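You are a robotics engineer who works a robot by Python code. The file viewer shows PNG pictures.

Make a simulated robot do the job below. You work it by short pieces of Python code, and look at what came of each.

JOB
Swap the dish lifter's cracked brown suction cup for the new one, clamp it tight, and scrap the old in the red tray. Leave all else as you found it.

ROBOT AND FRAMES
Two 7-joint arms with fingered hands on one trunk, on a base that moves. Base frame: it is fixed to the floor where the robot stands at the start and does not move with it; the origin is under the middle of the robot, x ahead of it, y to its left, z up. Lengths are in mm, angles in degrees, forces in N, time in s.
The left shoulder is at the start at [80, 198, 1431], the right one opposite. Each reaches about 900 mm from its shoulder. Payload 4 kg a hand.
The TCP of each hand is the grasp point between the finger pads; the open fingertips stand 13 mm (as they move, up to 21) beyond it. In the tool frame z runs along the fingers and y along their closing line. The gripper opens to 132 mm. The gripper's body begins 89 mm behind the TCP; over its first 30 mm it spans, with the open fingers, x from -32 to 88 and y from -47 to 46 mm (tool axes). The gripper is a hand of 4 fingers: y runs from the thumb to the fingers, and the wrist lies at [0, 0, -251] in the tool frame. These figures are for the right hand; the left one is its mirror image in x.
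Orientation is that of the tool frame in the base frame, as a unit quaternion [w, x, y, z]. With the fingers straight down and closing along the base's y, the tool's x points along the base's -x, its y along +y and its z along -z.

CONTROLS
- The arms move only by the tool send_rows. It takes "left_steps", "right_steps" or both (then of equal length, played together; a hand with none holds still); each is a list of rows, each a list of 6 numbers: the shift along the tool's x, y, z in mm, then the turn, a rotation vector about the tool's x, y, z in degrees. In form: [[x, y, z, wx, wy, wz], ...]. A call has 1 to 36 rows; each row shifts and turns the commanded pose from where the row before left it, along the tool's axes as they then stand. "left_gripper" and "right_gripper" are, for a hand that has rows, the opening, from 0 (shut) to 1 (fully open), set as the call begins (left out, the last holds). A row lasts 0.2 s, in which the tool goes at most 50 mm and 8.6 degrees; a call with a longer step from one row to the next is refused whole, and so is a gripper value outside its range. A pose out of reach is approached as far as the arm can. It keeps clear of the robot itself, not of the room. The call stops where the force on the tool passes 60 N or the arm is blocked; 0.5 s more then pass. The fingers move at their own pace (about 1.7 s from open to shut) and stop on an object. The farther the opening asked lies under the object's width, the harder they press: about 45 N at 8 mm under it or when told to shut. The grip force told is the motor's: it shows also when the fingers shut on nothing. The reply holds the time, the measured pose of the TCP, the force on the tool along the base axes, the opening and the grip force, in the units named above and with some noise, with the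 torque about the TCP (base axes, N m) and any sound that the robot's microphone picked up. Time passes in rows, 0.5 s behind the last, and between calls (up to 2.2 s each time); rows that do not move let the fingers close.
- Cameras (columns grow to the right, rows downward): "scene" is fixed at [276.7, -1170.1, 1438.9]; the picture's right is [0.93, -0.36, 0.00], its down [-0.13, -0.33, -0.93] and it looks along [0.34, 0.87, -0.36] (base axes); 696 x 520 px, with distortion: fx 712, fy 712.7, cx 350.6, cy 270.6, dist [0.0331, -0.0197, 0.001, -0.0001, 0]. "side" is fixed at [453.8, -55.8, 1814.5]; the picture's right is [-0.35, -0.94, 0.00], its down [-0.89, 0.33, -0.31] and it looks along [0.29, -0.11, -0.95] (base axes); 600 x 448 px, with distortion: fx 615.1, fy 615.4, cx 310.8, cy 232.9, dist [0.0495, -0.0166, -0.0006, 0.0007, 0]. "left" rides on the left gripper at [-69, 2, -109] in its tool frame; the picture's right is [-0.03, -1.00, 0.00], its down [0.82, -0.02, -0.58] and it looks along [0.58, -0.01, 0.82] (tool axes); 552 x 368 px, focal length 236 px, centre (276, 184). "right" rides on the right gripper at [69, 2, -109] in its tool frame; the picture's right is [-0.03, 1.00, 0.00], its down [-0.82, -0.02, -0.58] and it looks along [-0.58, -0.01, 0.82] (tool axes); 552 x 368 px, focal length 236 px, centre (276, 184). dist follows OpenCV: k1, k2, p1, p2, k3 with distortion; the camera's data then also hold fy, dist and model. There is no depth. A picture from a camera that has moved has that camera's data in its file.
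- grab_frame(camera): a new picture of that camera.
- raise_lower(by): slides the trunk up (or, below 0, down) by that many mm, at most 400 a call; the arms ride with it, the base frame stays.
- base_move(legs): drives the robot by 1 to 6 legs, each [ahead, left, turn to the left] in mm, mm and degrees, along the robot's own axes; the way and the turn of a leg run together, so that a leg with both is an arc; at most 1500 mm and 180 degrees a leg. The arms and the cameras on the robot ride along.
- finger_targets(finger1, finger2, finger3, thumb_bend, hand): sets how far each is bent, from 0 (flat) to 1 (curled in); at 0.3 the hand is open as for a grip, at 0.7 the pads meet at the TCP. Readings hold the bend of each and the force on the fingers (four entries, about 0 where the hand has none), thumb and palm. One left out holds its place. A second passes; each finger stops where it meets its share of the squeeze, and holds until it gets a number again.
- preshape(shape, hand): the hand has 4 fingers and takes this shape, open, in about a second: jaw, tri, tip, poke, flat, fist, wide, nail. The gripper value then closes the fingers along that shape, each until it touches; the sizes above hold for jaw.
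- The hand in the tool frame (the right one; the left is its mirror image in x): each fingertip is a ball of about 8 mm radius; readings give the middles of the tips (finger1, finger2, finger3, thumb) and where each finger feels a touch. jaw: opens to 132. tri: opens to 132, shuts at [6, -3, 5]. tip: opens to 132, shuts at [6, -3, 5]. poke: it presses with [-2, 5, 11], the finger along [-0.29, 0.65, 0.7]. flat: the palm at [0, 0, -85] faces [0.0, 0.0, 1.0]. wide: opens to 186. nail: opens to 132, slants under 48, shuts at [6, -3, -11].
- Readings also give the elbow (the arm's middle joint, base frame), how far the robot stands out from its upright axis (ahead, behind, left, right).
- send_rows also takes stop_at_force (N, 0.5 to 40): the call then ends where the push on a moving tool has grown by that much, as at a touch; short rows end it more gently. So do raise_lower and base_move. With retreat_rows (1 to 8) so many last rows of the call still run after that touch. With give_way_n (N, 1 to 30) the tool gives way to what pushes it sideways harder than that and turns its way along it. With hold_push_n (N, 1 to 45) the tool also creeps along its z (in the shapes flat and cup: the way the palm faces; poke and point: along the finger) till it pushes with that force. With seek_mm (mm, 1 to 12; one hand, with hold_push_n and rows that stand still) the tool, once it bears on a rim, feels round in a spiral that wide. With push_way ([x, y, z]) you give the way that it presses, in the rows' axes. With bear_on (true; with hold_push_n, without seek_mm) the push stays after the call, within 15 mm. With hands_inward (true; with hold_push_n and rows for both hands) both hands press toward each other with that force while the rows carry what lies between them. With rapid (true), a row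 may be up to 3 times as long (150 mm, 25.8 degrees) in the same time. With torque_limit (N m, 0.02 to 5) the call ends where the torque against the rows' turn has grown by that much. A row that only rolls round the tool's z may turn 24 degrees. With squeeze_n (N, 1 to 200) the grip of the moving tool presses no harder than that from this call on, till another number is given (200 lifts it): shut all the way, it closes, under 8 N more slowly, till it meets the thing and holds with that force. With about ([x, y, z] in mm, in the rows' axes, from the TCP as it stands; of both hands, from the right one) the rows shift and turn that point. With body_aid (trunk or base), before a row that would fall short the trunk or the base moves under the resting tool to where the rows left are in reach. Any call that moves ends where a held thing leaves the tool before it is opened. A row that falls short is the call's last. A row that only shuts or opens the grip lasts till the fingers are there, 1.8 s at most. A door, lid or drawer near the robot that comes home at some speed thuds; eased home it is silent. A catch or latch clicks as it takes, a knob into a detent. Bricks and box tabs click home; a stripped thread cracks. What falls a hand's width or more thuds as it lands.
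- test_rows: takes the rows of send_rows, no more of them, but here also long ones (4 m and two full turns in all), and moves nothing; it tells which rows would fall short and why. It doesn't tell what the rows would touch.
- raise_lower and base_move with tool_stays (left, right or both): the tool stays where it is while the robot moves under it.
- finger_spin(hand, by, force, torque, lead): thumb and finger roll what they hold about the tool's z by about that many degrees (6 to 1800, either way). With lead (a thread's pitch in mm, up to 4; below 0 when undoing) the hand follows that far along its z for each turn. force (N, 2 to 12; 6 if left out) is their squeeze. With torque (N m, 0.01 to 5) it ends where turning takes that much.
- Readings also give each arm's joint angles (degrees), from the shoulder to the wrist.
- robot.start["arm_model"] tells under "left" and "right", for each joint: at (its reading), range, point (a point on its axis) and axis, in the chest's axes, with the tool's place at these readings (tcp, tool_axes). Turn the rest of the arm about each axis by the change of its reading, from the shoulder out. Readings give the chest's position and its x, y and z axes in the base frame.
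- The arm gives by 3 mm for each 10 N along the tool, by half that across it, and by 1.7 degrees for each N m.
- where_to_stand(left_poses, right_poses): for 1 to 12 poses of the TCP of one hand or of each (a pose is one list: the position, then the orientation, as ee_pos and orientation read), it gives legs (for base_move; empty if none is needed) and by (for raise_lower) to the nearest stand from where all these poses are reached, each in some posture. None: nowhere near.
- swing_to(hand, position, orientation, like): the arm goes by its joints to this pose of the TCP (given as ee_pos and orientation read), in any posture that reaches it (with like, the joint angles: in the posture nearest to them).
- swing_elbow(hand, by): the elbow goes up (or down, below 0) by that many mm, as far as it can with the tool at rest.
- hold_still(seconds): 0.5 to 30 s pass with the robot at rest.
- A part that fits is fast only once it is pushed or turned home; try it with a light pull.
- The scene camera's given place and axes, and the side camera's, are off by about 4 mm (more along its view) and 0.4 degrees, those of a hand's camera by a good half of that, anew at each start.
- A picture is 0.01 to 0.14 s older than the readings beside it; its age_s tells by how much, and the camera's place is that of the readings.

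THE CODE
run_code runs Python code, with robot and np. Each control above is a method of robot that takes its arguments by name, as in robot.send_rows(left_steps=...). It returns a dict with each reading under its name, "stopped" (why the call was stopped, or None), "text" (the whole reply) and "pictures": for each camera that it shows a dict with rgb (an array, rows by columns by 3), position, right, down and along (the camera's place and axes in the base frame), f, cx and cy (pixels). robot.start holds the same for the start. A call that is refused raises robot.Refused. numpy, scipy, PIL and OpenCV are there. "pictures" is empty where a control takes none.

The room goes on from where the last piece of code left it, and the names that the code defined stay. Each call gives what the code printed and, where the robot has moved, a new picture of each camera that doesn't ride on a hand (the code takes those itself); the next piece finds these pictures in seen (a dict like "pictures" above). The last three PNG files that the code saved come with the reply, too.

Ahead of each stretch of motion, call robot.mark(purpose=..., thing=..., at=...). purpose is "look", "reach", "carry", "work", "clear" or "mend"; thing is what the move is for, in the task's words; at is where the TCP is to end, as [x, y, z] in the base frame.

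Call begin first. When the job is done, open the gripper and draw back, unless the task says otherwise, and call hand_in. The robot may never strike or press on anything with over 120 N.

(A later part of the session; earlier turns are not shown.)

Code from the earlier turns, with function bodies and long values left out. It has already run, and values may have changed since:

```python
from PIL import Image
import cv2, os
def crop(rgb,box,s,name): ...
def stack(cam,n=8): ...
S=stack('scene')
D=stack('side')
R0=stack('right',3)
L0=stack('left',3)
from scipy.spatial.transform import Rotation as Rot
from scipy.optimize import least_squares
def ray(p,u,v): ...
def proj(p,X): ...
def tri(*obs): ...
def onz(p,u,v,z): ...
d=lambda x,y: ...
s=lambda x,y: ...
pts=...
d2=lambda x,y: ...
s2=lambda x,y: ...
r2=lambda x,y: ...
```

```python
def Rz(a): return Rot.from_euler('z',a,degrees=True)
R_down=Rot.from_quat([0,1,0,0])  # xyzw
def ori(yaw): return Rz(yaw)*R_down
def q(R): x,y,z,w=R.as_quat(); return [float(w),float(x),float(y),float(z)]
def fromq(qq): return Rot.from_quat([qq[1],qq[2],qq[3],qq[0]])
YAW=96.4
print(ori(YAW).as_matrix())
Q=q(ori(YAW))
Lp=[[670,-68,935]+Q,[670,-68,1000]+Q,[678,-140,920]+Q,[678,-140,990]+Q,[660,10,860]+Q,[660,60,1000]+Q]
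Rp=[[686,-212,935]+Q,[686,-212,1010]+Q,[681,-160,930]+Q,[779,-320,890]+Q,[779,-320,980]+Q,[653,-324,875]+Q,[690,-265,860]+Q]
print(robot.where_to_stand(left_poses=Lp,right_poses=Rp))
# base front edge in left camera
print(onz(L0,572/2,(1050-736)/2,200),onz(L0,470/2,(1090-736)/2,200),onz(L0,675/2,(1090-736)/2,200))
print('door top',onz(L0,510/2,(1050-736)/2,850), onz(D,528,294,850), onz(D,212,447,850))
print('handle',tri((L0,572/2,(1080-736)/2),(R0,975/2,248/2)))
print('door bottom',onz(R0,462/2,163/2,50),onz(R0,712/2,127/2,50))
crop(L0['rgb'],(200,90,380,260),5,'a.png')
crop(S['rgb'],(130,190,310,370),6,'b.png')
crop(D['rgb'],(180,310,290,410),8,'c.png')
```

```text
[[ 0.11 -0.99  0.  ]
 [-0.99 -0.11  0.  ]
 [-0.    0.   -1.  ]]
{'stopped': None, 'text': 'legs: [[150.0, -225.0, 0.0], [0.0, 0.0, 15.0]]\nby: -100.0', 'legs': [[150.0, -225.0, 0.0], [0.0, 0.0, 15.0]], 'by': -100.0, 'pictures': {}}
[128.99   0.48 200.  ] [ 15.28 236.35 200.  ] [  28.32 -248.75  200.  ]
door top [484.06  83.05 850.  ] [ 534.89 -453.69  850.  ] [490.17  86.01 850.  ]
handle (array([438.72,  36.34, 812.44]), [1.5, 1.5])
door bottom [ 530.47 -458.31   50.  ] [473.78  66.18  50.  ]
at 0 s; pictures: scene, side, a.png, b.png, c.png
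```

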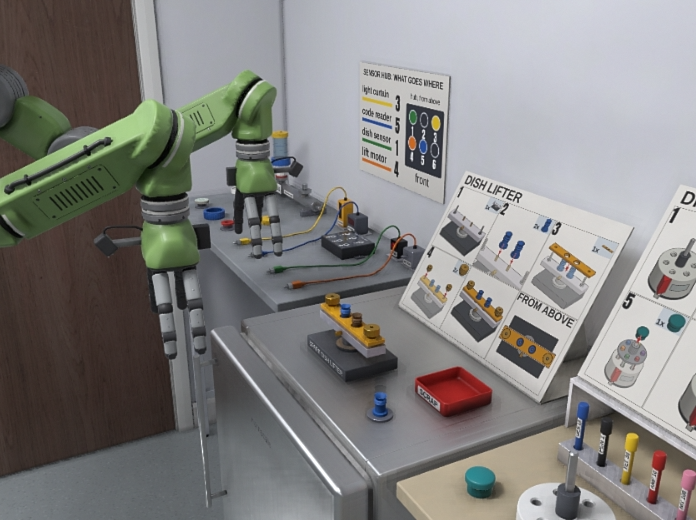

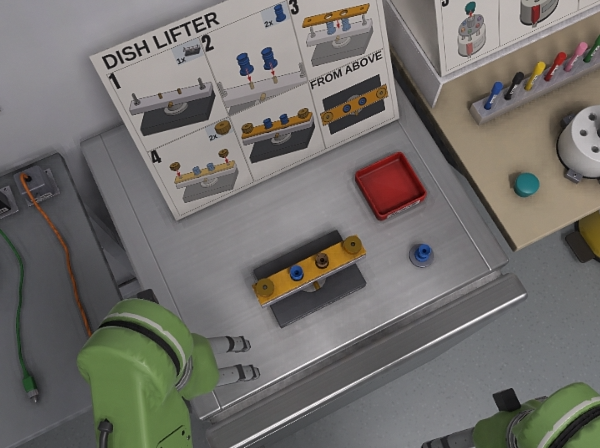

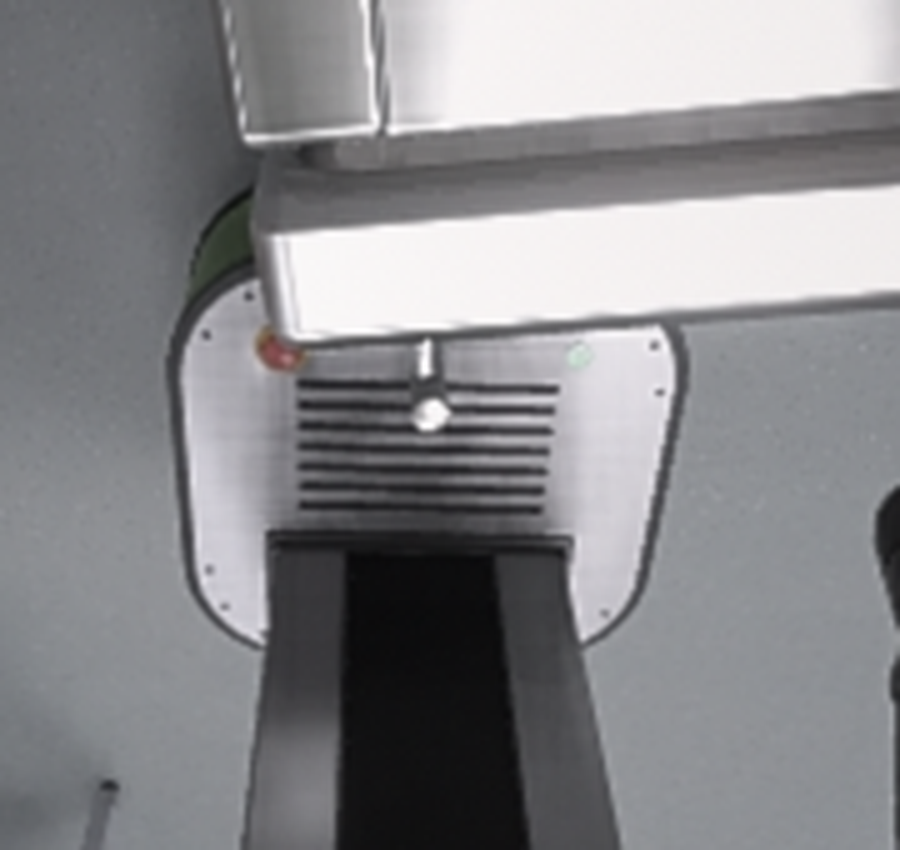

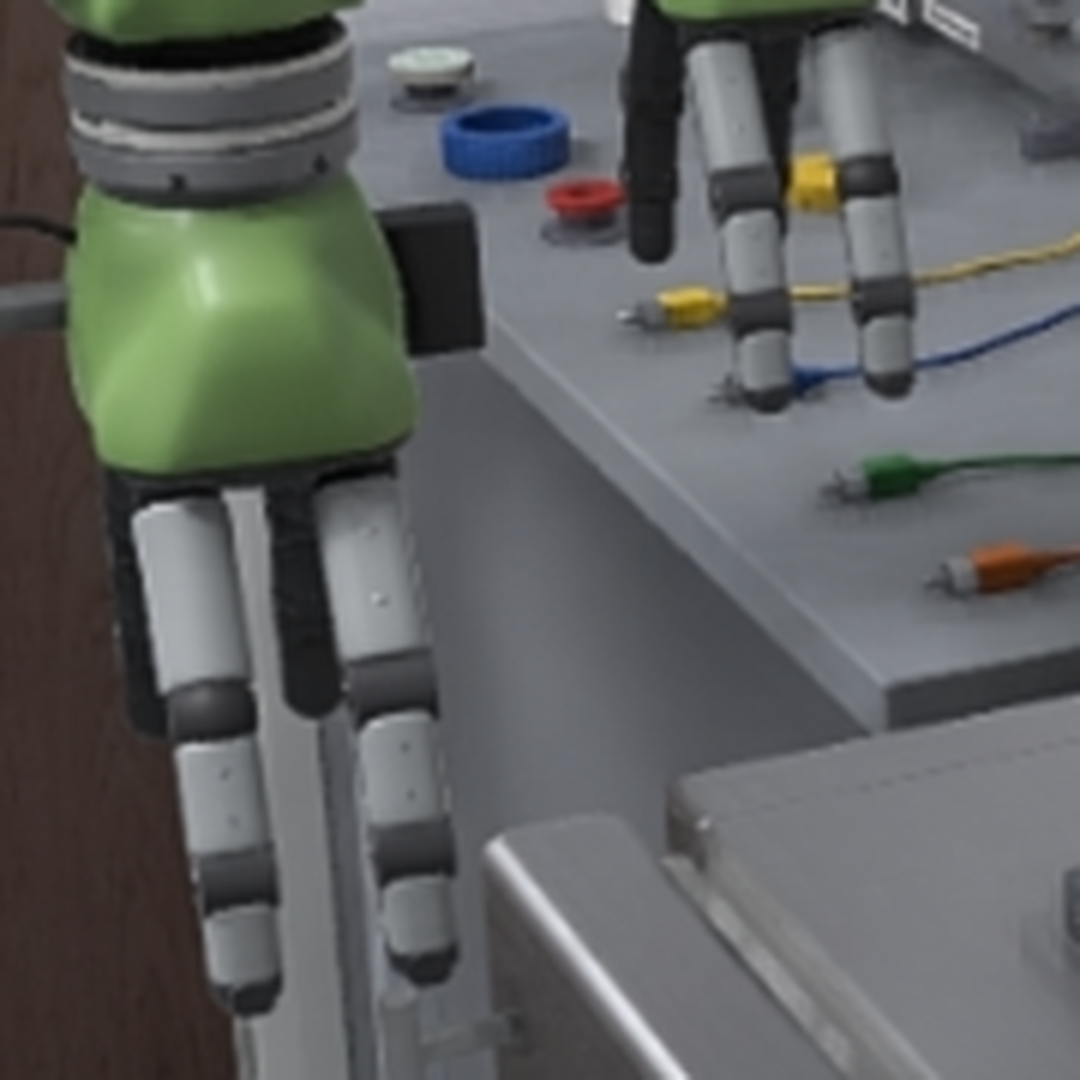

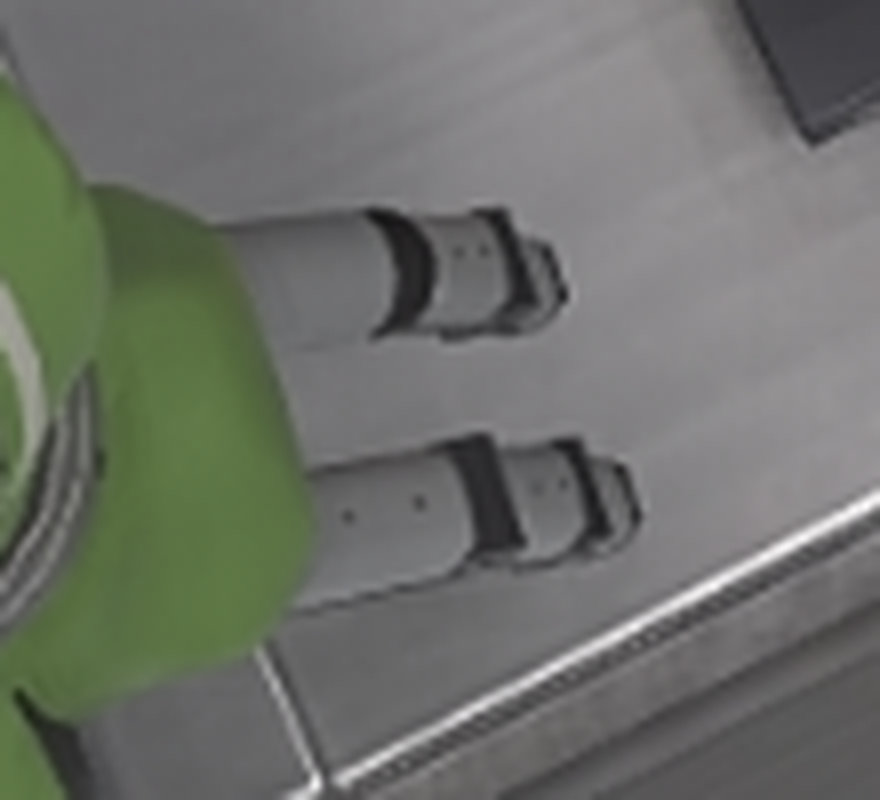

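```python
from PIL import ImageDraw
def tips_world(r,h):
    R=fromq(r[h+'_orientation']); return np.array(r[h+'_ee_pos'])+R.apply(np.array(r[h+'_fingertips']))
def overlay(p,box,sc,name,pts=(),balls=(),lines=()):
    im=Image.fromarray(p['rgb']).crop(box); im=im.resize((int(im.width*sc),int(im.height*sc)),Image.LANCZOS); dr=ImageDraw.Draw(im)
    T=lambda X:(np.atleast_2d(proj(p,X))-box[:2])*sc
    for X in pts:
        u,v=T(X)[0]; dr.line([u-6,v,u+6,v],fill=(255,0,255)); dr.line([u,v-6,u,v+6],fill=(255,0,255))
    for X,rad in balls:
        u,v=T(X)[0]; rr=rad*p['f']/np.dot(X-p['position'],p['along'])*sc; dr.ellipse([u-rr,v-rr,u+rr,v+rr],outline=(0,255,0))
    for L in lines:
        dr.line([tuple(x) for x in T(np.array(L))],fill=(0,255,255))
    if name: im.save(name)
    return im
st=robot.start
TW=np.vstack([tips_world(st,'left'),tips_world(st,'right')])
overlay(S,(130,190,310,370),6,'a.png',balls=[(X,8) for X in TW])
overlay(D,(180,310,290,410),8,'b.png',balls=[(X,8) for X in TW])
print('cab',onz(R0,90,60,100),onz(R0,0,80,100),'cyl',onz(R0,90,100,100),'bench',tri((D,517,250),(S,397,486)))
AM=st['arm_model']
def fk(h,qs):
    m=AM[h]; R=np.eye(3); t=np.zeros(3); pts=[]
    for i in range(7):
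        a=np.array(m['axis'][i]); p=np.array(m['point'][i]); pts.append(R@p+t)
        Ri=Rot.from_rotvec(a/np.linalg.norm(a)*np.radians(qs[i]-m['at'][i])).as_matrix()
        t=R@(p-Ri@p)+t; R=R@Ri
    return R@np.array(m['tcp'])+t, R@np.array(m['tool_axes']).T, pts
def ik(h,X,Rt,stand,q0=None):
    bx,by,hd,cz=stand; Rb=Rz(hd); Xc=Rb.inv().apply(np.array(X)-[bx,by,cz])-[4,0,0]; Rc=(Rb.inv()*Rt).as_matrix()
    m=AM[h]; lo,hi=np.array(m['range']).T; q0=np.array(m['at']) if q0 is None else q0
    def f(qs):
        p,R,_=fk(h,qs); return np.r_[p-Xc,200*Rot.from_matrix(R@Rc.T).as_rotvec(),0.01*(qs-q0)]
    r=least_squares(f,q0,bounds=(lo+2,hi-2)); return r.x,np.linalg.norm(r.fun[:6])
for stand in [(150,-200,6.4,1431),(150,-200,6.4,1381),(150,-200,6.4,1331),(130,-200,6.4,1350)]:
    print(stand)
    for h,PP in (('left',Lp),('right',Rp)):
        for pp in PP:
            qs,e=ik(h,pp[:3],ori(YAW),stand); print(' ',h,pp[:3],qs.round(0),round(e,1))
```

```text
cab [ 428.35 -988.82  100.  ] [  491.42 -1391.07   100.  ] cyl [  579.4 -1061.9   100. ] bench (array([ 609.98, -474.37,  841.64]), [2.2, 2.2])
(150, -200, 6.4, 1431)
  left [670, -68, 935] [-16.  22.   1.  83. 130. 135. -35.] 0.0
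  left [670, -68, 1000] [-16.  25.   2.  90. 110. 159. -55.] 0.0
  left [678, -140, 920] [-24.  27.  -1.  74. 136. 126. -21.] 0.0
  left [678, -140, 990] [-24.  29.   1.  83. 120. 148. -37.] 0.0
  left [660, 10, 860] [ -6.  20.  -2.  76. 142. 115. -32.] 0.0
  left [660, 60, 1000] [  0.  20.   8.  89. 108. 162. -73.] 0.0
  right [686, -212, 935] [-16.   3.  46.  49. 139. 121. -26.] 0.0
  right [686, -212, 1010] [-16.   1.  58.  48. 129. 136. -35.] 0.0
  right [681, -160, 930] [-21.   9.  41.  46. 140. 118. -19.] 0.0
  right [779, -320, 890] [ -1.  27.  23.  34. 148. 103. -31.] 0.0
  right [779, -320, 980] [ -1.  21.  39.  39. 138. 122. -41.] 0.0
  right [653, -324, 875] [ -2. -10.  47.  55. 143. 112. -34.] 0.0
  right [690, -265, 860] [ -9.   4.  37.  46. 147. 106. -24.] 0.0
(150, -200, 6.4, 1381)
  left [670, -68, 935] [-16.  24.   2.  88. 116. 152. -48.] 0.0
  left [670, -68, 1000] [-16.   8.  44.  65. 108. 162. -57.] 0.0
  left [678, -140, 920] [-24.  28.   1.  80. 125. 141. -31.] 0.0
  left [678, -140, 990] [-24.  21.  25.  72. 108. 162. -49.] 0.0
  left [660, 10, 860] [ -6.  19.   1.  83. 133. 130. -41.] 0.0
  left [660, 60, 1000] [  0.   4.  49.  64. 108. 162. -73.] 0.0
  right [686, -212, 935] [-16.   1.  54.  49. 132. 131. -32.] 0.0
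  right [686, -212, 1010] [-16.  -0.  68.  43. 123. 144. -42.] 0.0
  right [681, -160, 930] [-21.   7.  49.  47. 134. 129. -25.] 0.0
  right [779, -320, 890] [ -1.  23.  32.  38. 142. 114. -37.] 0.0
  right [779, -320, 980] [ -1.  20.  46.  38. 132. 132. -47.] 0.0
  right [653, -324, 875] [ -2. -14.  55.  57. 138. 122. -40.] 0.0
  right [690, -265, 860] [ -9.   1.  45.  50. 141. 117. -30.] 0.0
(150, -200, 6.4, 1331)
  left [670, -68, 935] [-16.  12.  35.  71. 108. 162. -57.] 0.0
  left [670, -68, 1000] [-16.   3.  67.  47. 108. 162. -57.] 0.0
  left [678, -140, 920] [-24.  30.   1.  86. 108. 161. -48.] 0.0
  left [678, -140, 990] [-24.  12.  53.  52. 108. 162. -49.] 0.0
  left [660, 10, 860] [ -6.  20.   2.  89. 122. 146. -53.] 0.0
  left [660, 60, 1000] [  0.  -1.  72.  47. 108. 162. -73.] 0.0
  right [686, -212, 935] [-16.   0.  63.  46. 126. 140. -39.] 0.0
  right [686, -212, 1010] [-16.   1.  79.  34. 117. 151. -47.] 0.0
  right [681, -160, 930] [-21.   6.  57.  45. 127. 139. -31.] 0.0
  right [779, -320, 890] [ -1.  21.  40.  39. 137. 124. -43.] 0.0
  right [779, -320, 980] [ -1.  20.  54.  34. 126. 140. -53.] 0.0
  right [653, -324, 875] [ -2. -17.  64.  57. 132. 132. -46.] 0.0
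  right [690, -265, 860] [ -9.  -2.  53.  51. 135. 127. -36.] 0.0
(130, -200, 6.4, 1350)
  left [670, -68, 935] [-15.  29.   2.  86. 109. 161. -56.] 0.0
  left [670, -68, 1000] [-15.  12.  51.  54. 108. 162. -57.] 0.0
  left [678, -140, 920] [-23.  33.   1.  78. 121. 147. -36.] 0.0
  left [678, -140, 990] [-23.  22.  34.  61. 108. 162. -49.] 0.0
  left [660, 10, 860] [ -6.  23.   1.  82. 129. 136. -45.] 0.0
  left [660, 60, 1000] [  0.   7.  57.  54. 108. 162. -73.] 0.0
  right [686, -212, 935] [-15.   6.  55.  45. 129. 135. -36.] 0.0
  right [686, -212, 1010] [-15.   6.  70.  37. 120. 148. -45.] 0.0
  right [681, -160, 930] [-20.  12.  49.  44. 131. 133. -29.] 0.0
  right [779, -320, 890] [ -1.  28.  31.  36. 141. 117. -39.] 0.0
  right [779, -320, 980] [ -1.  27.  44.  34. 130. 134. -49.] 0.0
  right [653, -324, 875] [ -2. -10.  58.  54. 135. 127. -43.] 0.0
  right [690, -265, 860] [ -8.   5.  46.  47. 138. 121. -33.] 0.0
at 0 s; pictures: a.png, b.png
```

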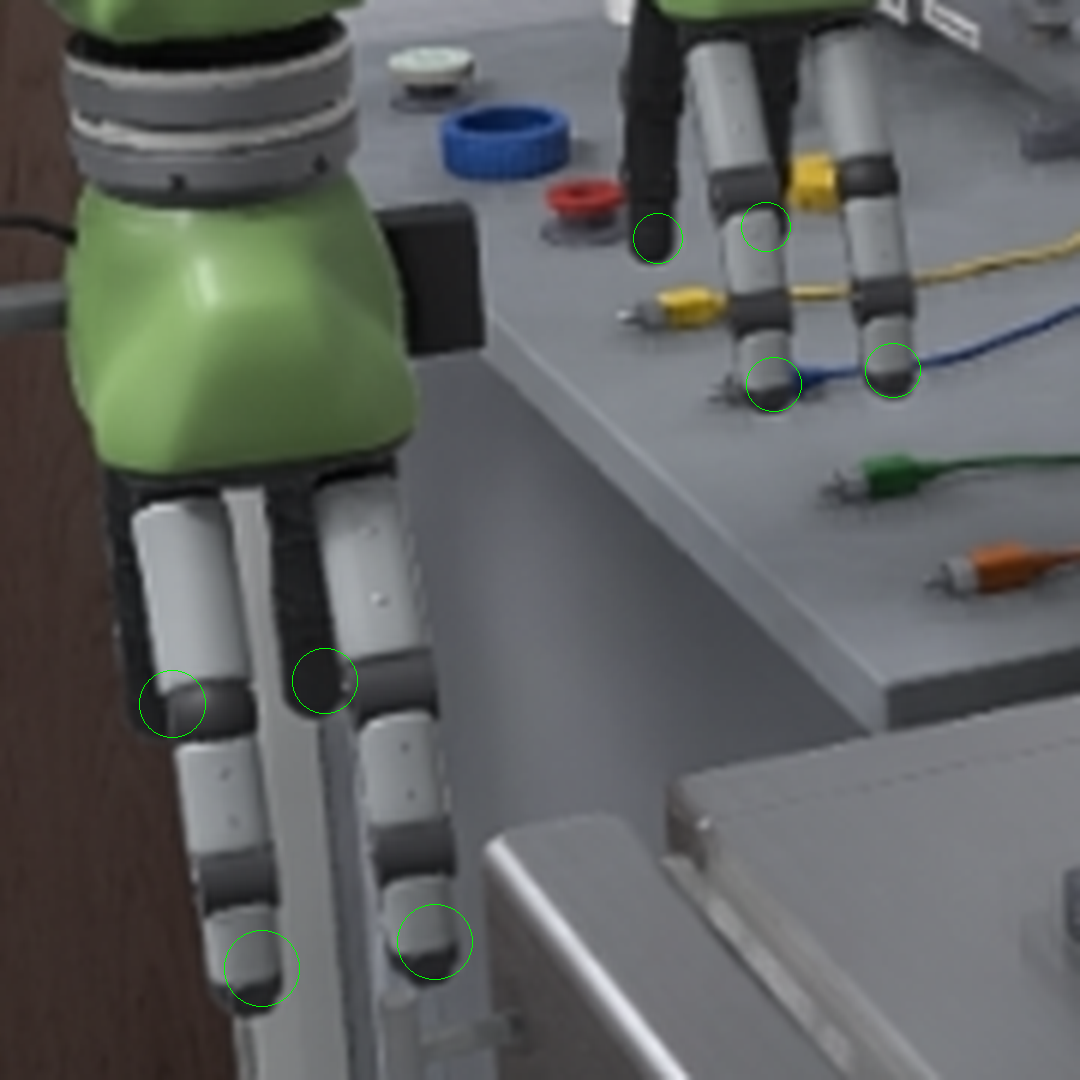

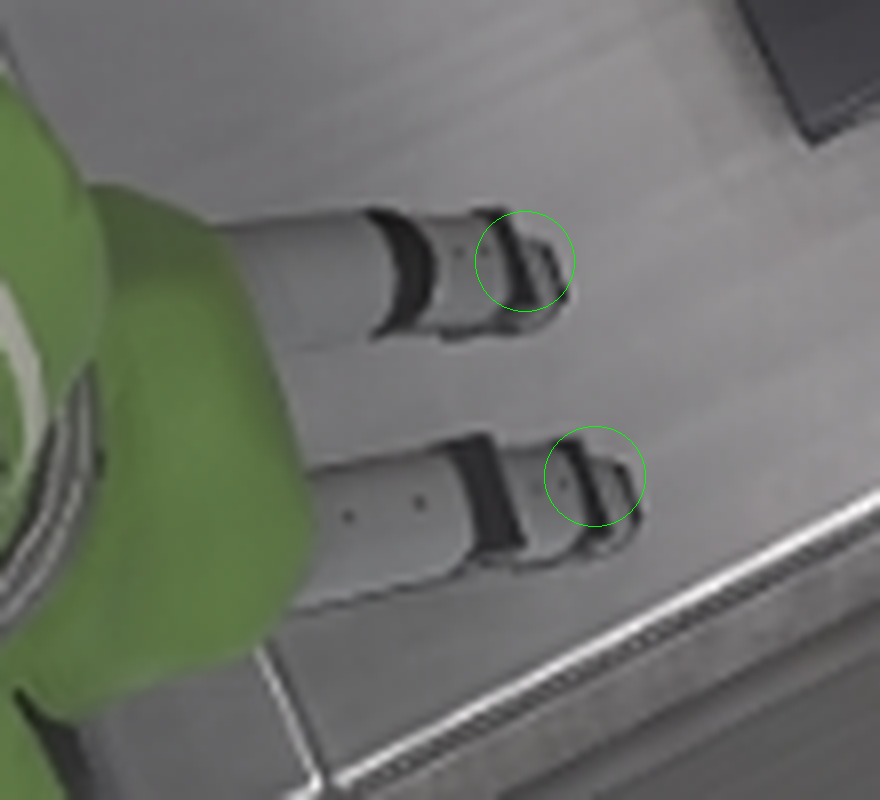

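```python
for z in (30,100,200,300):
    print(z,[onz(L0,200+u/5,90+v/5,z)[:2].round() for u,v in [(250,190),(200,250),(168,380),(255,262),(688,380),(230,635),(620,630)]])
print('handle bottom',tri((S,210,505),(R0,783/2,148/2)))
```

```text
30 [array([192., 174.]), array([127., 227.]), array([-27., 271.]), array([115., 172.]), array([ -12., -293.]), array([-402.,  221.]), array([-380., -272.])]
100 [array([220., 167.]), array([159., 216.]), array([ 15., 258.]), array([148., 165.]), array([  29., -270.]), array([-336.,  211.]), array([-315., -251.])]
200 [array([261., 156.]), array([206., 201.]), array([ 76., 238.]), array([196., 155.]), array([  89., -238.]), array([-241.,  196.]), array([-223., -221.])]
300 [array([302., 146.]), array([252., 186.]), array([136., 219.]), array([244., 144.]), array([ 148., -207.]), array([-147.,  182.]), array([-130., -191.])]
handle bottom (array([437.47,  32.46, 477.91]), [2.2, 2.2])
at 0 s; pictures: none, as the robot has not moved
```

```python
leg=Rz(-3.2).apply([145,-190,0])
robot.mark(purpose='reach',thing="dish lifter's thumb nuts",at=[706,-70,1023])
r=robot.base_move(legs=[[float(leg[0]),float(leg[1]),6.4]])
print(r['text']); print(r['pictures'].keys())
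L1=stack('left',4); R1=stack('right',4); st1=r
Image.fromarray(np.vstack([R1['rgb'],L1['rgb']])).resize((1104,1472),Image.LANCZOS).save('c.png')
```

```text
time_s: 3.2
left_ee_pos: [706.5, -70.4, 1021.9]
left_orientation: [-0.002, -0.056, 0.998, 0.001]
left_force: [0.0, 0.8, -0.3]
left_wrist_torque: [0.03, 0.0, 0.03]
left_gripper_width: 131.9
left_finger_force: 0.0
left_shape: jaw
left_bend: [0.3, 0.3, 0.3, 0.3]
left_finger forces: [0.1, 0.0, 0.0, 0.1, 0.0, 0.0]
left_fingertips: [[-17.1, 73.4, 4.8], [18.2, 74.0, 4.9], [18.0, -73.4, 5.6], [-18.0, -73.6, 5.8]]
left_joint angles: [-15.9, 27.9, 14.1, 73.4, 114.1, 154.7, -139.9]
left_elbow: [416.1, -23.5, 1179.2]
right_ee_pos: [550.9, -408.3, 1022.8]
right_orientation: [-0.002, -0.057, 0.998, 0.001]
right_force: [-0.1, 1.0, -0.6]
right_wrist_torque: [-0.02, 0.0, 0.02]
right_gripper_width: 132.0
right_finger_force: 0.0
right_shape: jaw
right_bend: [0.3, 0.3, 0.3, 0.3]
right_finger forces: [0.0, 0.1, 0.0, 0.0, 0.1, 0.0]
right_fingertips: [[17.7, 74.1, 5.3], [-18.5, 73.9, 5.0], [-18.4, -74.5, 4.9], [17.9, -74.5, 4.3]]
right_joint angles: [12.1, -37.8, 68.6, 86.3, 109.2, 160.3, 7.1]
right_elbow: [256.6, -380.5, 1172.0]
trunk travel left (down, up): [-837.0, 3.0]
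robot x, y, heading: [145.1, -192.7, 6.6]
stands out: [668.0, 275.0, 279.0, 345.0]
chest position: [148.4, -192.8, 1426.7]
chest axes: [[0.9936, 0.1126, -0.0032], [-0.1126, 0.9936, 0.0017], [0.0034, -0.0014, 1.0]]
dict_keys([])
at 3 s; pictures: scene, side, c.png
```

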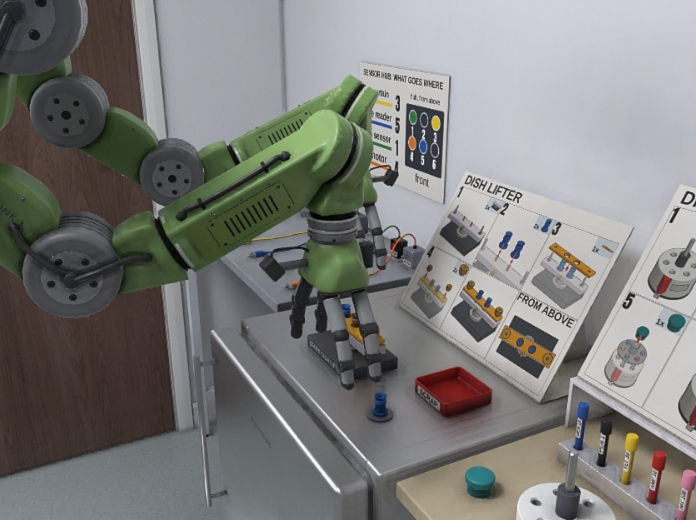

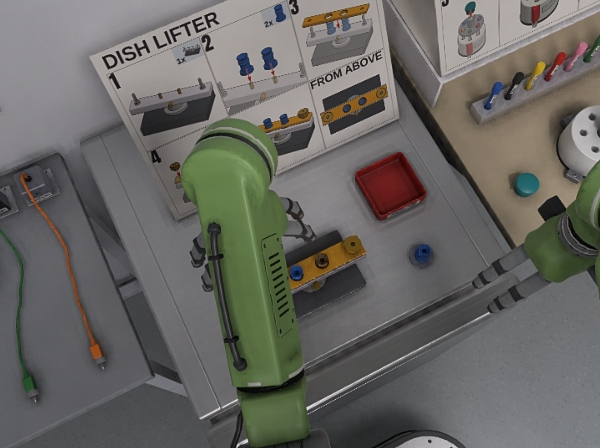

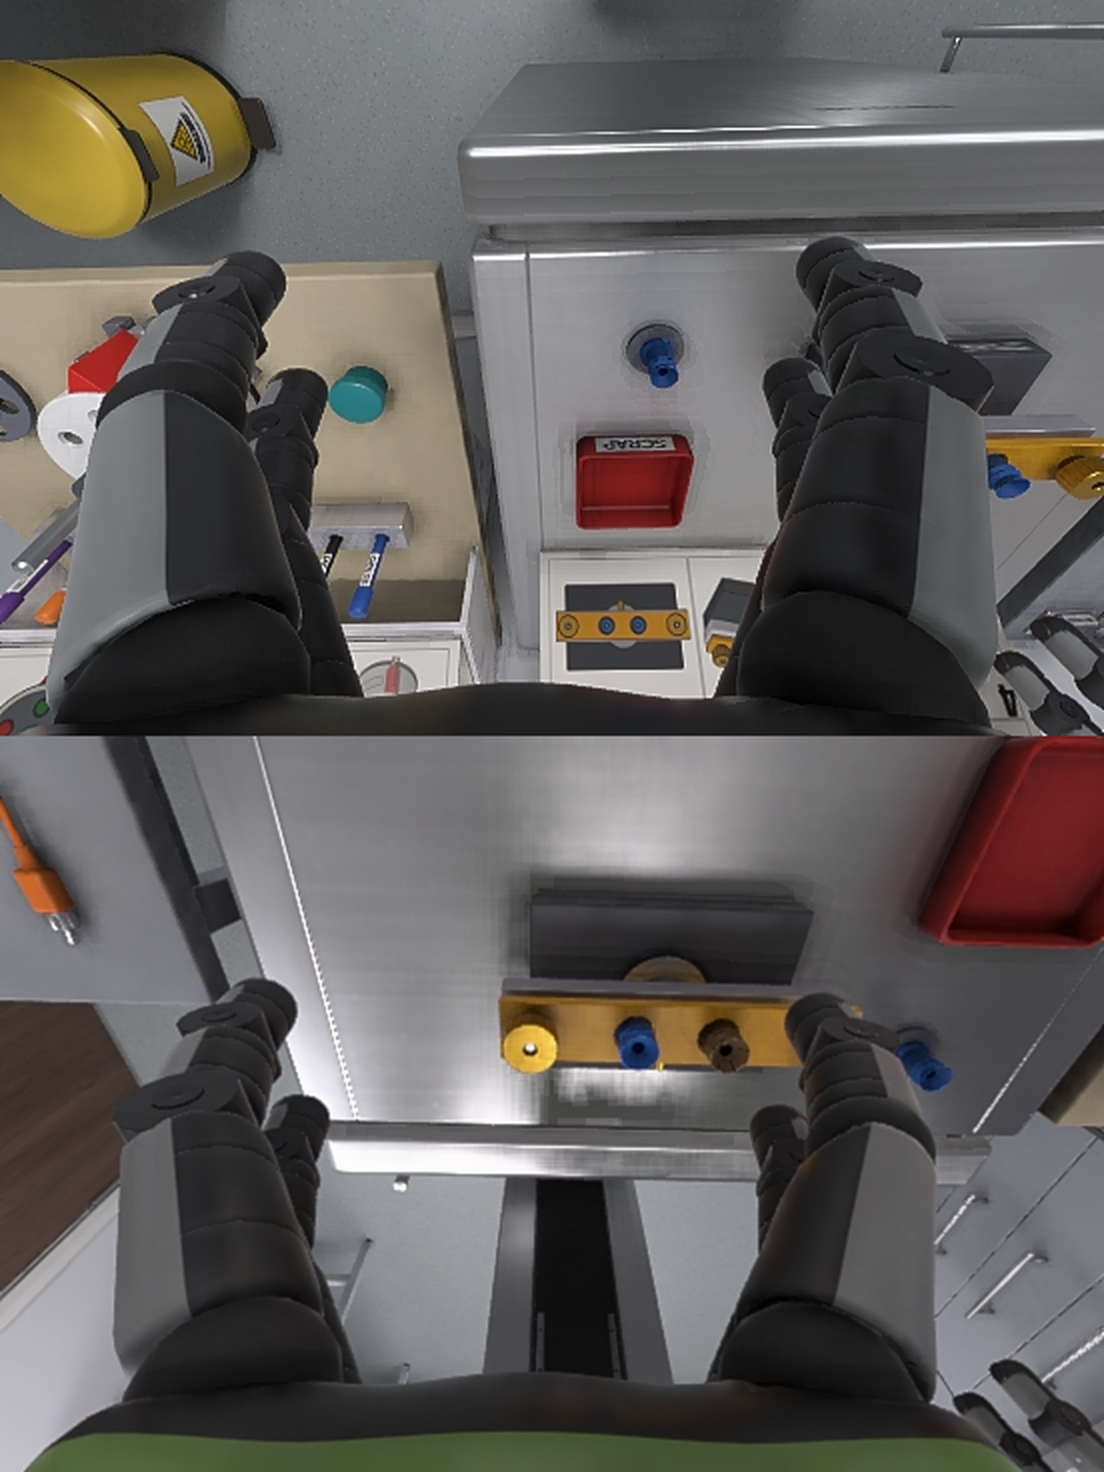

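```python
crop(L1['rgb'],(240,105,400,185),8,'a.png')
crop(R1['rgb'],(280,150,360,270),8,'b.png')
crop(L1['rgb'],(400,120,500,200),8,'c.png')
for p in (L1,R1): print({a:b for a,b in p.items() if a!='rgb'})
```

```text
{'position': array([ 775.2,  -60.5, 1131.7]), 'right': array([ 0.14, -0.99, -0.  ]), 'down': array([-0.81, -0.11,  0.58]), 'along': array([-0.58, -0.08, -0.81]), 'f': 236.4, 'cx': 276.0, 'cy': 184.0, 'age_s': 0.099}
{'position': array([ 482.1, -414.5, 1131.4]), 'right': array([-0.09,  1.  ,  0.  ]), 'down': array([0.82, 0.07, 0.57]), 'along': array([ 0.57,  0.05, -0.82]), 'f': 236.4, 'cx': 276.0, 'cy': 184.0, 'age_s': 0.095}
at 3 s; pictures: a.png, b.png, c.png
```

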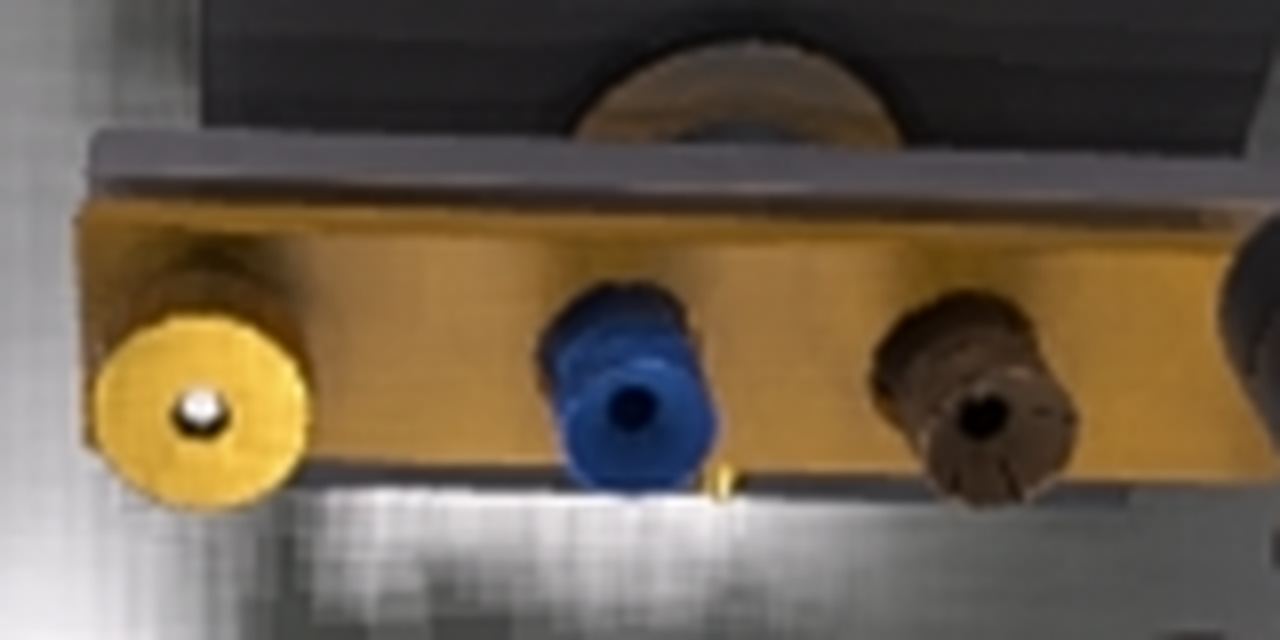

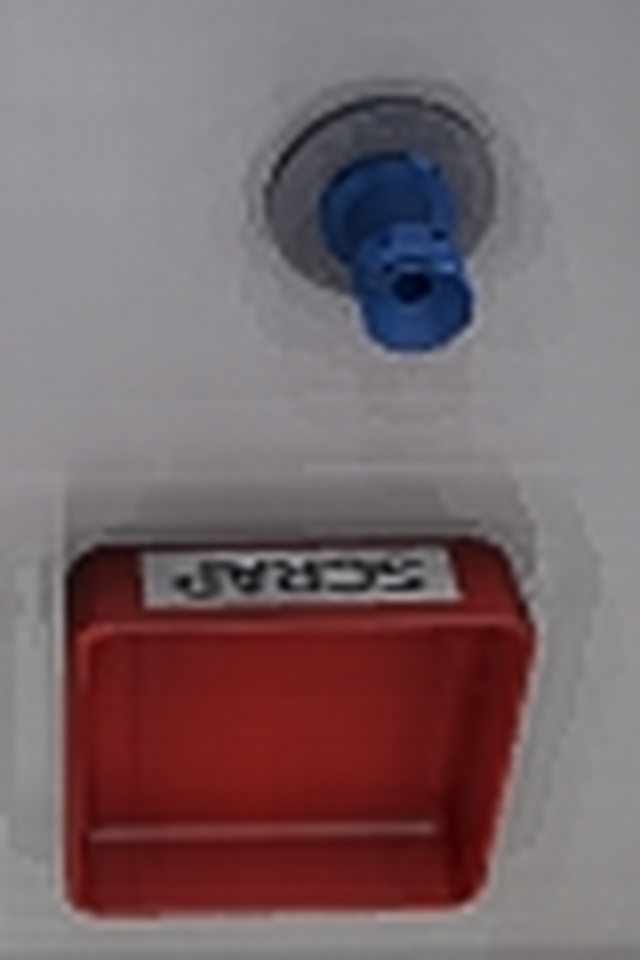

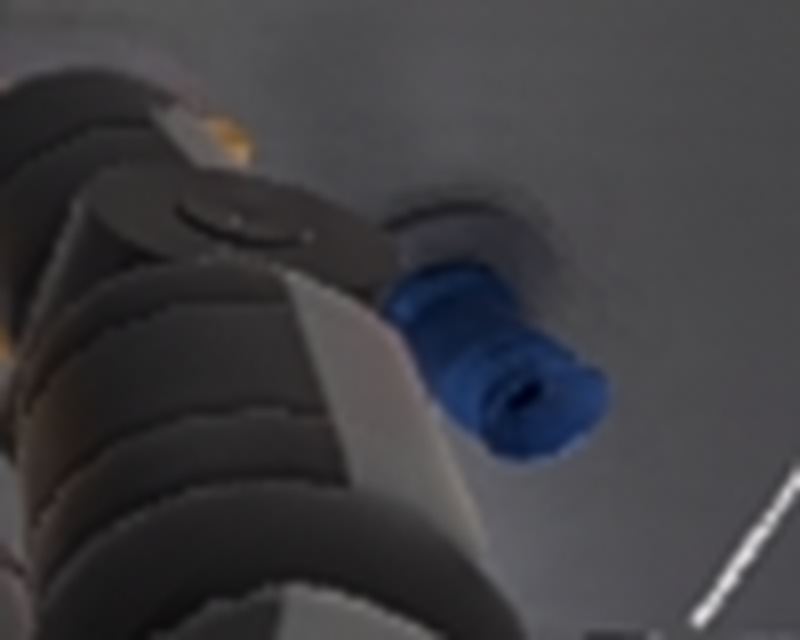

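```python
S['cam']='scene';D['cam']='side'
for p in (L0,L1):p['cam']='left'
for p in (R0,R1):p['cam']='right'
OBS=[]  # name, pic, u, v, sigma
KNOWN={}
def ob(name,t,sig=0.5): OBS.append((name,t[0],t[1],t[2],sig))
for k,v in pts.items():
    for t in v: ob(k,t,0.5 if 'ba' not in k else 0.8)
ob('new',d2(638,876));ob('new',s2(205,320));ob('new',r2(190,222),0.8)
ob('disc',d2(611,922));ob('disc',s2(199,467))
ob('nutR',r2(603,479));ob('brown',r2(803,463),0.7)
l=lambda x,y:(L1,240+x/8,105+y/8)
ob('nutL',l(201,411));ob('blue',l(638,425));ob('brown',l(997,433))
ob('new',(R1,280+416/8,150+306/8));ob('disc',(R1,280+380/8,150+203/8),0.8);ob('new',(L1,400+545/8,120+410/8),0.8)
ob('barFR',r2(535,372),1);ob('baseFR',r2(558,152),1)
for k,a,b in [('trayFL',(283,612),(485,190)),('trayFR',(648,425),(722,392)),('trayBR',(445,98),(1095,285)),('trayBL',(88,275),(830,92))]:
    ob(k,d2(*a),1);ob(k,s2(*b),1)
for k,a in [('trayFL',(530,620)),('trayFR',(78,635)),('trayBR',(72,910)),('trayBL',(482,900))]: ob(k,(R1,280+a[0]/8,150+a[1]/8),1)
for i,X in enumerate(TW): KNOWN['t%d'%i]=X
sb=lambda x,y:(S,130+x/6,190+y/6)
ob('t1',sb(651,239),.7);ob('t2',sb(766,385),.7);ob('t3',sb(887,371),.7);ob('t7',sb(247,977),.7);ob('t6',sb(423,946),.7);ob('t5',sb(315,686),.7);ob('t4',sb(161,704),.8)
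ob('t3',(D,180+520/8,310+283/8),.8);ob('t2',(D,180+592/8,310+507/8),.8)
CAMS=['scene','side','left','right']
CAL={c:np.zeros(6) for c in CAMS}
def adj(p,c,e=None):
    if e is not None: c=c+e
    M=np.array([p['right'],p['down'],p['along']]).T
    M2=M@Rot.from_rotvec(np.radians(c[3:])).as_matrix()
    o=dict(p); o['position']=p['position']+M@c[:3]; o['right'],o['down'],o['along']=M2.T; return o
def cal(p): return adj(p,CAL[p['cam']])
PTS={}
def bundle(verbose=True,extra=None):
    global PTS
    names=sorted({o[0] for o in OBS}-set(KNOWN))
    frames=[];
    for o in OBS:
        if o[1]['cam'] in('left','right') and not any(o[1] is f for f in frames): frames.append(o[1])
    fi={id(f):i for i,f in enumerate(frames)}
    X0=[]
    for n in names:
        oo=[(o[1],o[2],o[3]) for o in OBS if o[0]==n]
        X0.append(PTS[n] if n in PTS else (tri(*oo)[0] if len(oo)>1 else onz(*oo[0],900)))
    x0=np.r_[np.concatenate([CAL[c] for c in CAMS]),np.zeros(6*len(frames)),np.ravel(X0)]
    sg=np.r_[[3,3,5,.3,.3,.3]*2,[1.5,1.5,2.5,.18,.18,.18]*2,[.3,.3,.3,.08,.08,.08]*len(frames)]
    nc=len(sg)
    def f(x):
        C={c:x[6*i:6*i+6] for i,c in enumerate(CAMS)}; Pn=dict(KNOWN); Pn.update(zip(names,x[nc:].reshape(-1,3)))
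        cache={};res=[x[:nc]/sg]
        for n,p,u,v,s_ in OBS:
            if id(p) not in cache: cache[id(p)]=adj(p,C[p['cam']],x[24+6*fi[id(p)]:30+6*fi[id(p)]] if id(p) in fi else None)
            res.append((proj(cache[id(p)],Pn[n])-[u,v])/s_)
        if extra: res.append(extra(Pn,C))
        return np.concatenate(res)
    r=least_squares(f,x0,loss='soft_l1',f_scale=2)
    for i,c in enumerate(CAMS): CAL[c]=r.x[6*i:6*i+6]
    PTS=dict(zip(names,r.x[nc:].reshape(-1,3)))
    sd=np.sqrt(np.diag(np.linalg.inv(r.jac.T@r.jac)))[nc:].reshape(-1,3)
    if verbose:
        for c in CAMS: print(c,CAL[c])
        for n,s_ in zip(names,sd): print(n,PTS[n].round(1),s_.round(1))
        rr=r.fun[nc:nc+2*len(OBS)].reshape(-1,2)
        print('big',[(o[0],o[1]['cam'],e.round(1)) for o,e in zip(OBS,rr) if np.abs(e).max()>2], 'rms',rr.std())
bundle()
```

```text
scene [ 1.91 -0.84  4.65 -0.02 -0.03 -0.  ]
side [ 0.09 -1.01  1.8   0.19  0.07  0.17]
left [ 2.05 -1.21 -4.55  0.06  0.18  0.01]
right [2.26 0.05 0.63 0.05 0.16 0.02]
barBR [ 705.  -225.2  922.2] [1.3 1.5 1.8]
barFL [654.1 -53.8 922.3] [1.2 1.4 1.9]
barFR [ 673.9 -228.1  920.8] [1.3 1.3 1.6]
baseBR [ 736.8 -206.9  875.4] [1.4 1.6 2. ]
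baseFL [622.6 -70.8 872.8] [1.2 1.4 1.9]
baseFR [ 639.2 -218.6  874.5] [1.2 1.4 1.6]
blue [ 678.  -117.5  941.5] [0.8 0.9 1.1]
brown [ 682.6 -159.3  941.5] [0.8 1.  1.1]
disc [ 654.8 -322.9  853.6] [1.1 1.3 1.5]
new [ 655.2 -322.9  884.6] [1.  1.2 1.3]
nutL [672.1 -66.9 940.4] [0.8 0.9 1.2]
nutR [ 687.9 -210.7  941.4] [1.  1.1 1.2]
trayBL [ 816.2 -271.2  875.2] [1.9 1.8 2.1]
trayBR [ 826.7 -357.   875.1] [2.  1.7 2.1]
trayFL [ 733.7 -281.2  874.1] [1.6 1.6 2. ]
trayFR [ 742.7 -366.2  875.7] [1.8 1.6 2.1]
big [] rms 0.3293106206353114
at 3 s; pictures: none, as the robot has not moved
```

```python
LAST={}
def keep(r):
    for k,v in r.items():
        if k not in('pictures','text'): LAST[k]=v
    return r
keep(st1)
def pose(h): return np.array(LAST[h+'_ee_pos'],float),fromq(LAST[h+'_orientation'])
def show(r,hs=('left','right'),full=False):
    keep(r)
    print('stopped:',r['stopped'])
    for ln in r['text'].split('\n'):
        if ln.startswith(('left_','right_')):
            if not ln.startswith(tuple(hs)): continue
            if not full and any(w in ln for w in('_elbow','_shape','_bend')): continue
        elif ln.startswith(('trunk','robot x','stands','chest')) and not full: continue
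        print(' ',ln)
def rows_from(p0,R0_,poses):
    rows=[];p,R=np.array(p0,float),R0_
    for X,Rn in poses:
        rows.append([float(x) for x in np.r_[R.inv().apply(np.array(X)-p),np.degrees((R.inv()*Rn).as_rotvec())]]); p,R=np.array(X,float),Rn
    return rows
def path(p0,R0_,wps,R1_=None,v=35,w=7.5,n=None,rad=25,rot_span=(0,1)):
    """smooth path through waypoints with rounded corners, eased speed"""
    W=[np.array(p0,float)]+[np.array(x,float) for x in wps]; pl=[W[0]]
    for i in range(1,len(W)-1):
        a,b,c=W[i-1],W[i],W[i+1]; ra=min(rad,np.linalg.norm(b-a)*.5,np.linalg.norm(c-b)*.5)
        A=b+(a-b)/max(np.linalg.norm(a-b),1e-9)*ra; C=b+(c-b)/max(np.linalg.norm(c-b),1e-9)*ra
        pl+=[(1-t)**2*A+2*t*(1-t)*b+t*t*C for t in np.linspace(0,1,9)]
    pl.append(W[-1]); pl=np.array(pl); cs=np.r_[0,np.cumsum(np.linalg.norm(np.diff(pl,axis=0),axis=1))]
    R1_=R0_ if R1_ is None else R1_; rv=(R0_.inv()*R1_).as_rotvec(); ang=np.degrees(np.linalg.norm(rv))
    if n is None: n=max(2,int(np.ceil(1.25*max(cs[-1]/v,ang/w/(rot_span[1]-rot_span[0])))))
    t=(np.arange(n)+.5)/n; sp=np.minimum(1,np.minimum(t,1-t)/0.2); u=np.cumsum(sp)/sp.sum()
    out=[]
    for ui in u:
        X=np.array([np.interp(ui*cs[-1],cs,pl[:,k]) for k in range(3)])
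        out.append((X,R0_*Rot.from_rotvec(rv*np.clip((ui-rot_span[0])/(rot_span[1]-rot_span[0]),0,1))))
    return out
def plan(h,wps,R1_=None,**kw):
    p,R=pose(h); return rows_from(p,R,path(p,R,wps,R1_,**kw))
def snap(h,n=4):
    p=stack(h,n); p['cam']=h; return p
robot.mark(purpose='reach',thing='left thumb nut',at=[672,-67,985])
r=robot.preshape(shape='tip',hand='left'); show(r,('left',),True)
Lt=snap('left',2); crop(Lt['rgb'],(0,0,552,368),2,'a.png')
```

```text
stopped: None
  time_s: 4.1
  left_ee_pos: [705.1, -69.2, 1023.7]
  left_orientation: [-0.001, -0.056, 0.998, 0.0]
  left_force: [-0.3, 0.6, 0.1]
  left_wrist_torque: [0.03, 0.01, 0.01]
  left_gripper_width: 131.9
  left_finger_force: 0.1
  left_shape: tip
  left_bend: [0.3, 0.3, 0.3, 0.3]
  left_finger forces: [0.1, 0.1, 0.1, 0.0, 0.0, 0.0]
  left_fingertips: [[-17.1, 73.4, 4.8], [18.2, 74.0, 4.9], [18.0, -73.4, 5.6], [-18.0, -73.6, 5.8]]
  left_joint angles: [-15.9, 27.9, 14.0, 73.4, 114.2, 154.6, -139.9]
  left_elbow: [416.1, -23.5, 1179.2]
  trunk travel left (down, up): [-837.0, 3.0]
  robot x, y, heading: [144.9, -192.6, 6.6]
  stands out: [666.0, 275.0, 281.0, 344.0]
  chest position: [147.5, -190.6, 1427.9]
  chest axes: [[0.9936, 0.1128, -0.0019], [-0.1128, 0.9936, 0.0004], [0.0019, -0.0002, 1.0]]
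at 4 s; pictures: scene, side, a.png
```

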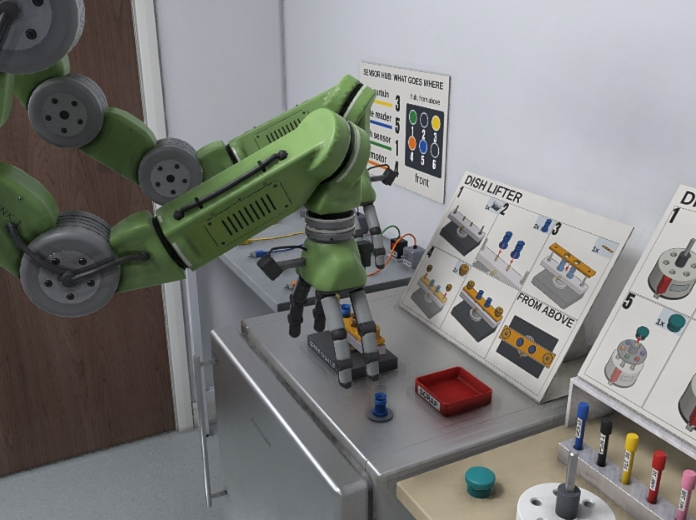

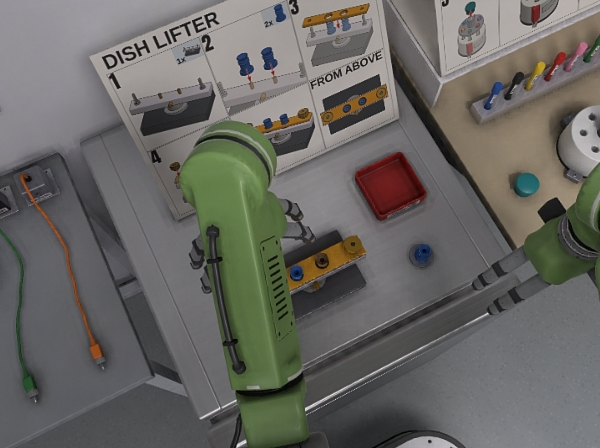

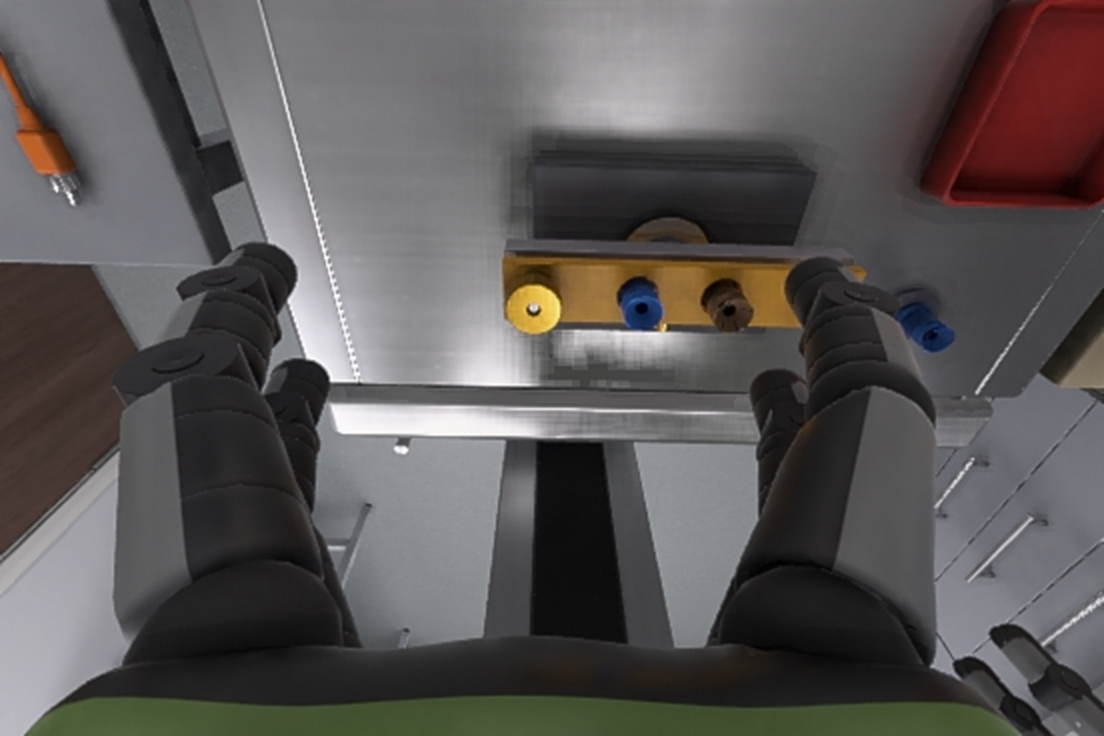

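```python
RT=ori(YAW)
tgt=np.array([672.1,-66.9,975])-RT.apply([-6,0,0])
rows=plan('left',[tgt],RT)
t=robot.test_rows(left_steps=rows); print(len(rows),t['text'])
robot.mark(purpose='reach',thing='left thumb nut',at=tgt.tolist())
r=robot.send_rows(left_steps=rows,left_gripper=0.36); show(r,('left',),True)
L2=snap('left'); crop(L2['rgb'],(0,0,552,368),2,'a.png')
```

```text
15 every row is in reach
left fingertips at the last pose, as now bent (base frame): [[597.0, -62.0, 970.0], [601.0, -98.0, 970.0], [748.0, -81.0, 970.0], [744.0, -46.0, 970.0]]
stopped: None
  time_s: 7.9
  left_ee_pos: [672.9, -70.6, 975.7]
  left_orientation: [0.001, 0.746, -0.666, -0.001]
  left_force: [0.0, 0.0, 0.0]
  left_wrist_torque: [-0.01, 0.02, 0.02]
  left_gripper_width: 47.7
  left_finger_force: 0.1
  left_shape: tip
  left_bend: [0.56, 0.56, 0.56, 0.55]
  left_finger forces: [0.0, 0.1, 0.0, 0.0, 0.1, 0.0]
  left_fingertips: [[-17.5, 31.8, 6.5], [17.8, 32.7, 6.0], [17.2, -31.9, 6.0], [-18.2, -31.9, 4.9]]
  left_joint angles: [-16.9, 25.9, 1.4, 85.4, 119.8, 148.1, -43.3]
  left_elbow: [381.4, -18.4, 1147.1]
  left joints allow a turn about the tool's z of: [130.0, -210.0]
  trunk travel left (down, up): [-837.0, 3.0]
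  robot x, y, heading: [144.9, -192.6, 6.6]
  stands out: [607.0, 275.0, 282.0, 344.0]
  chest position: [147.7, -190.8, 1427.9]
  chest axes: [[0.9936, 0.1128, -0.002], [-0.1128, 0.9936, 0.0005], [0.002, -0.0003, 1.0]]
at 8 s; pictures: scene, side, a.png
```

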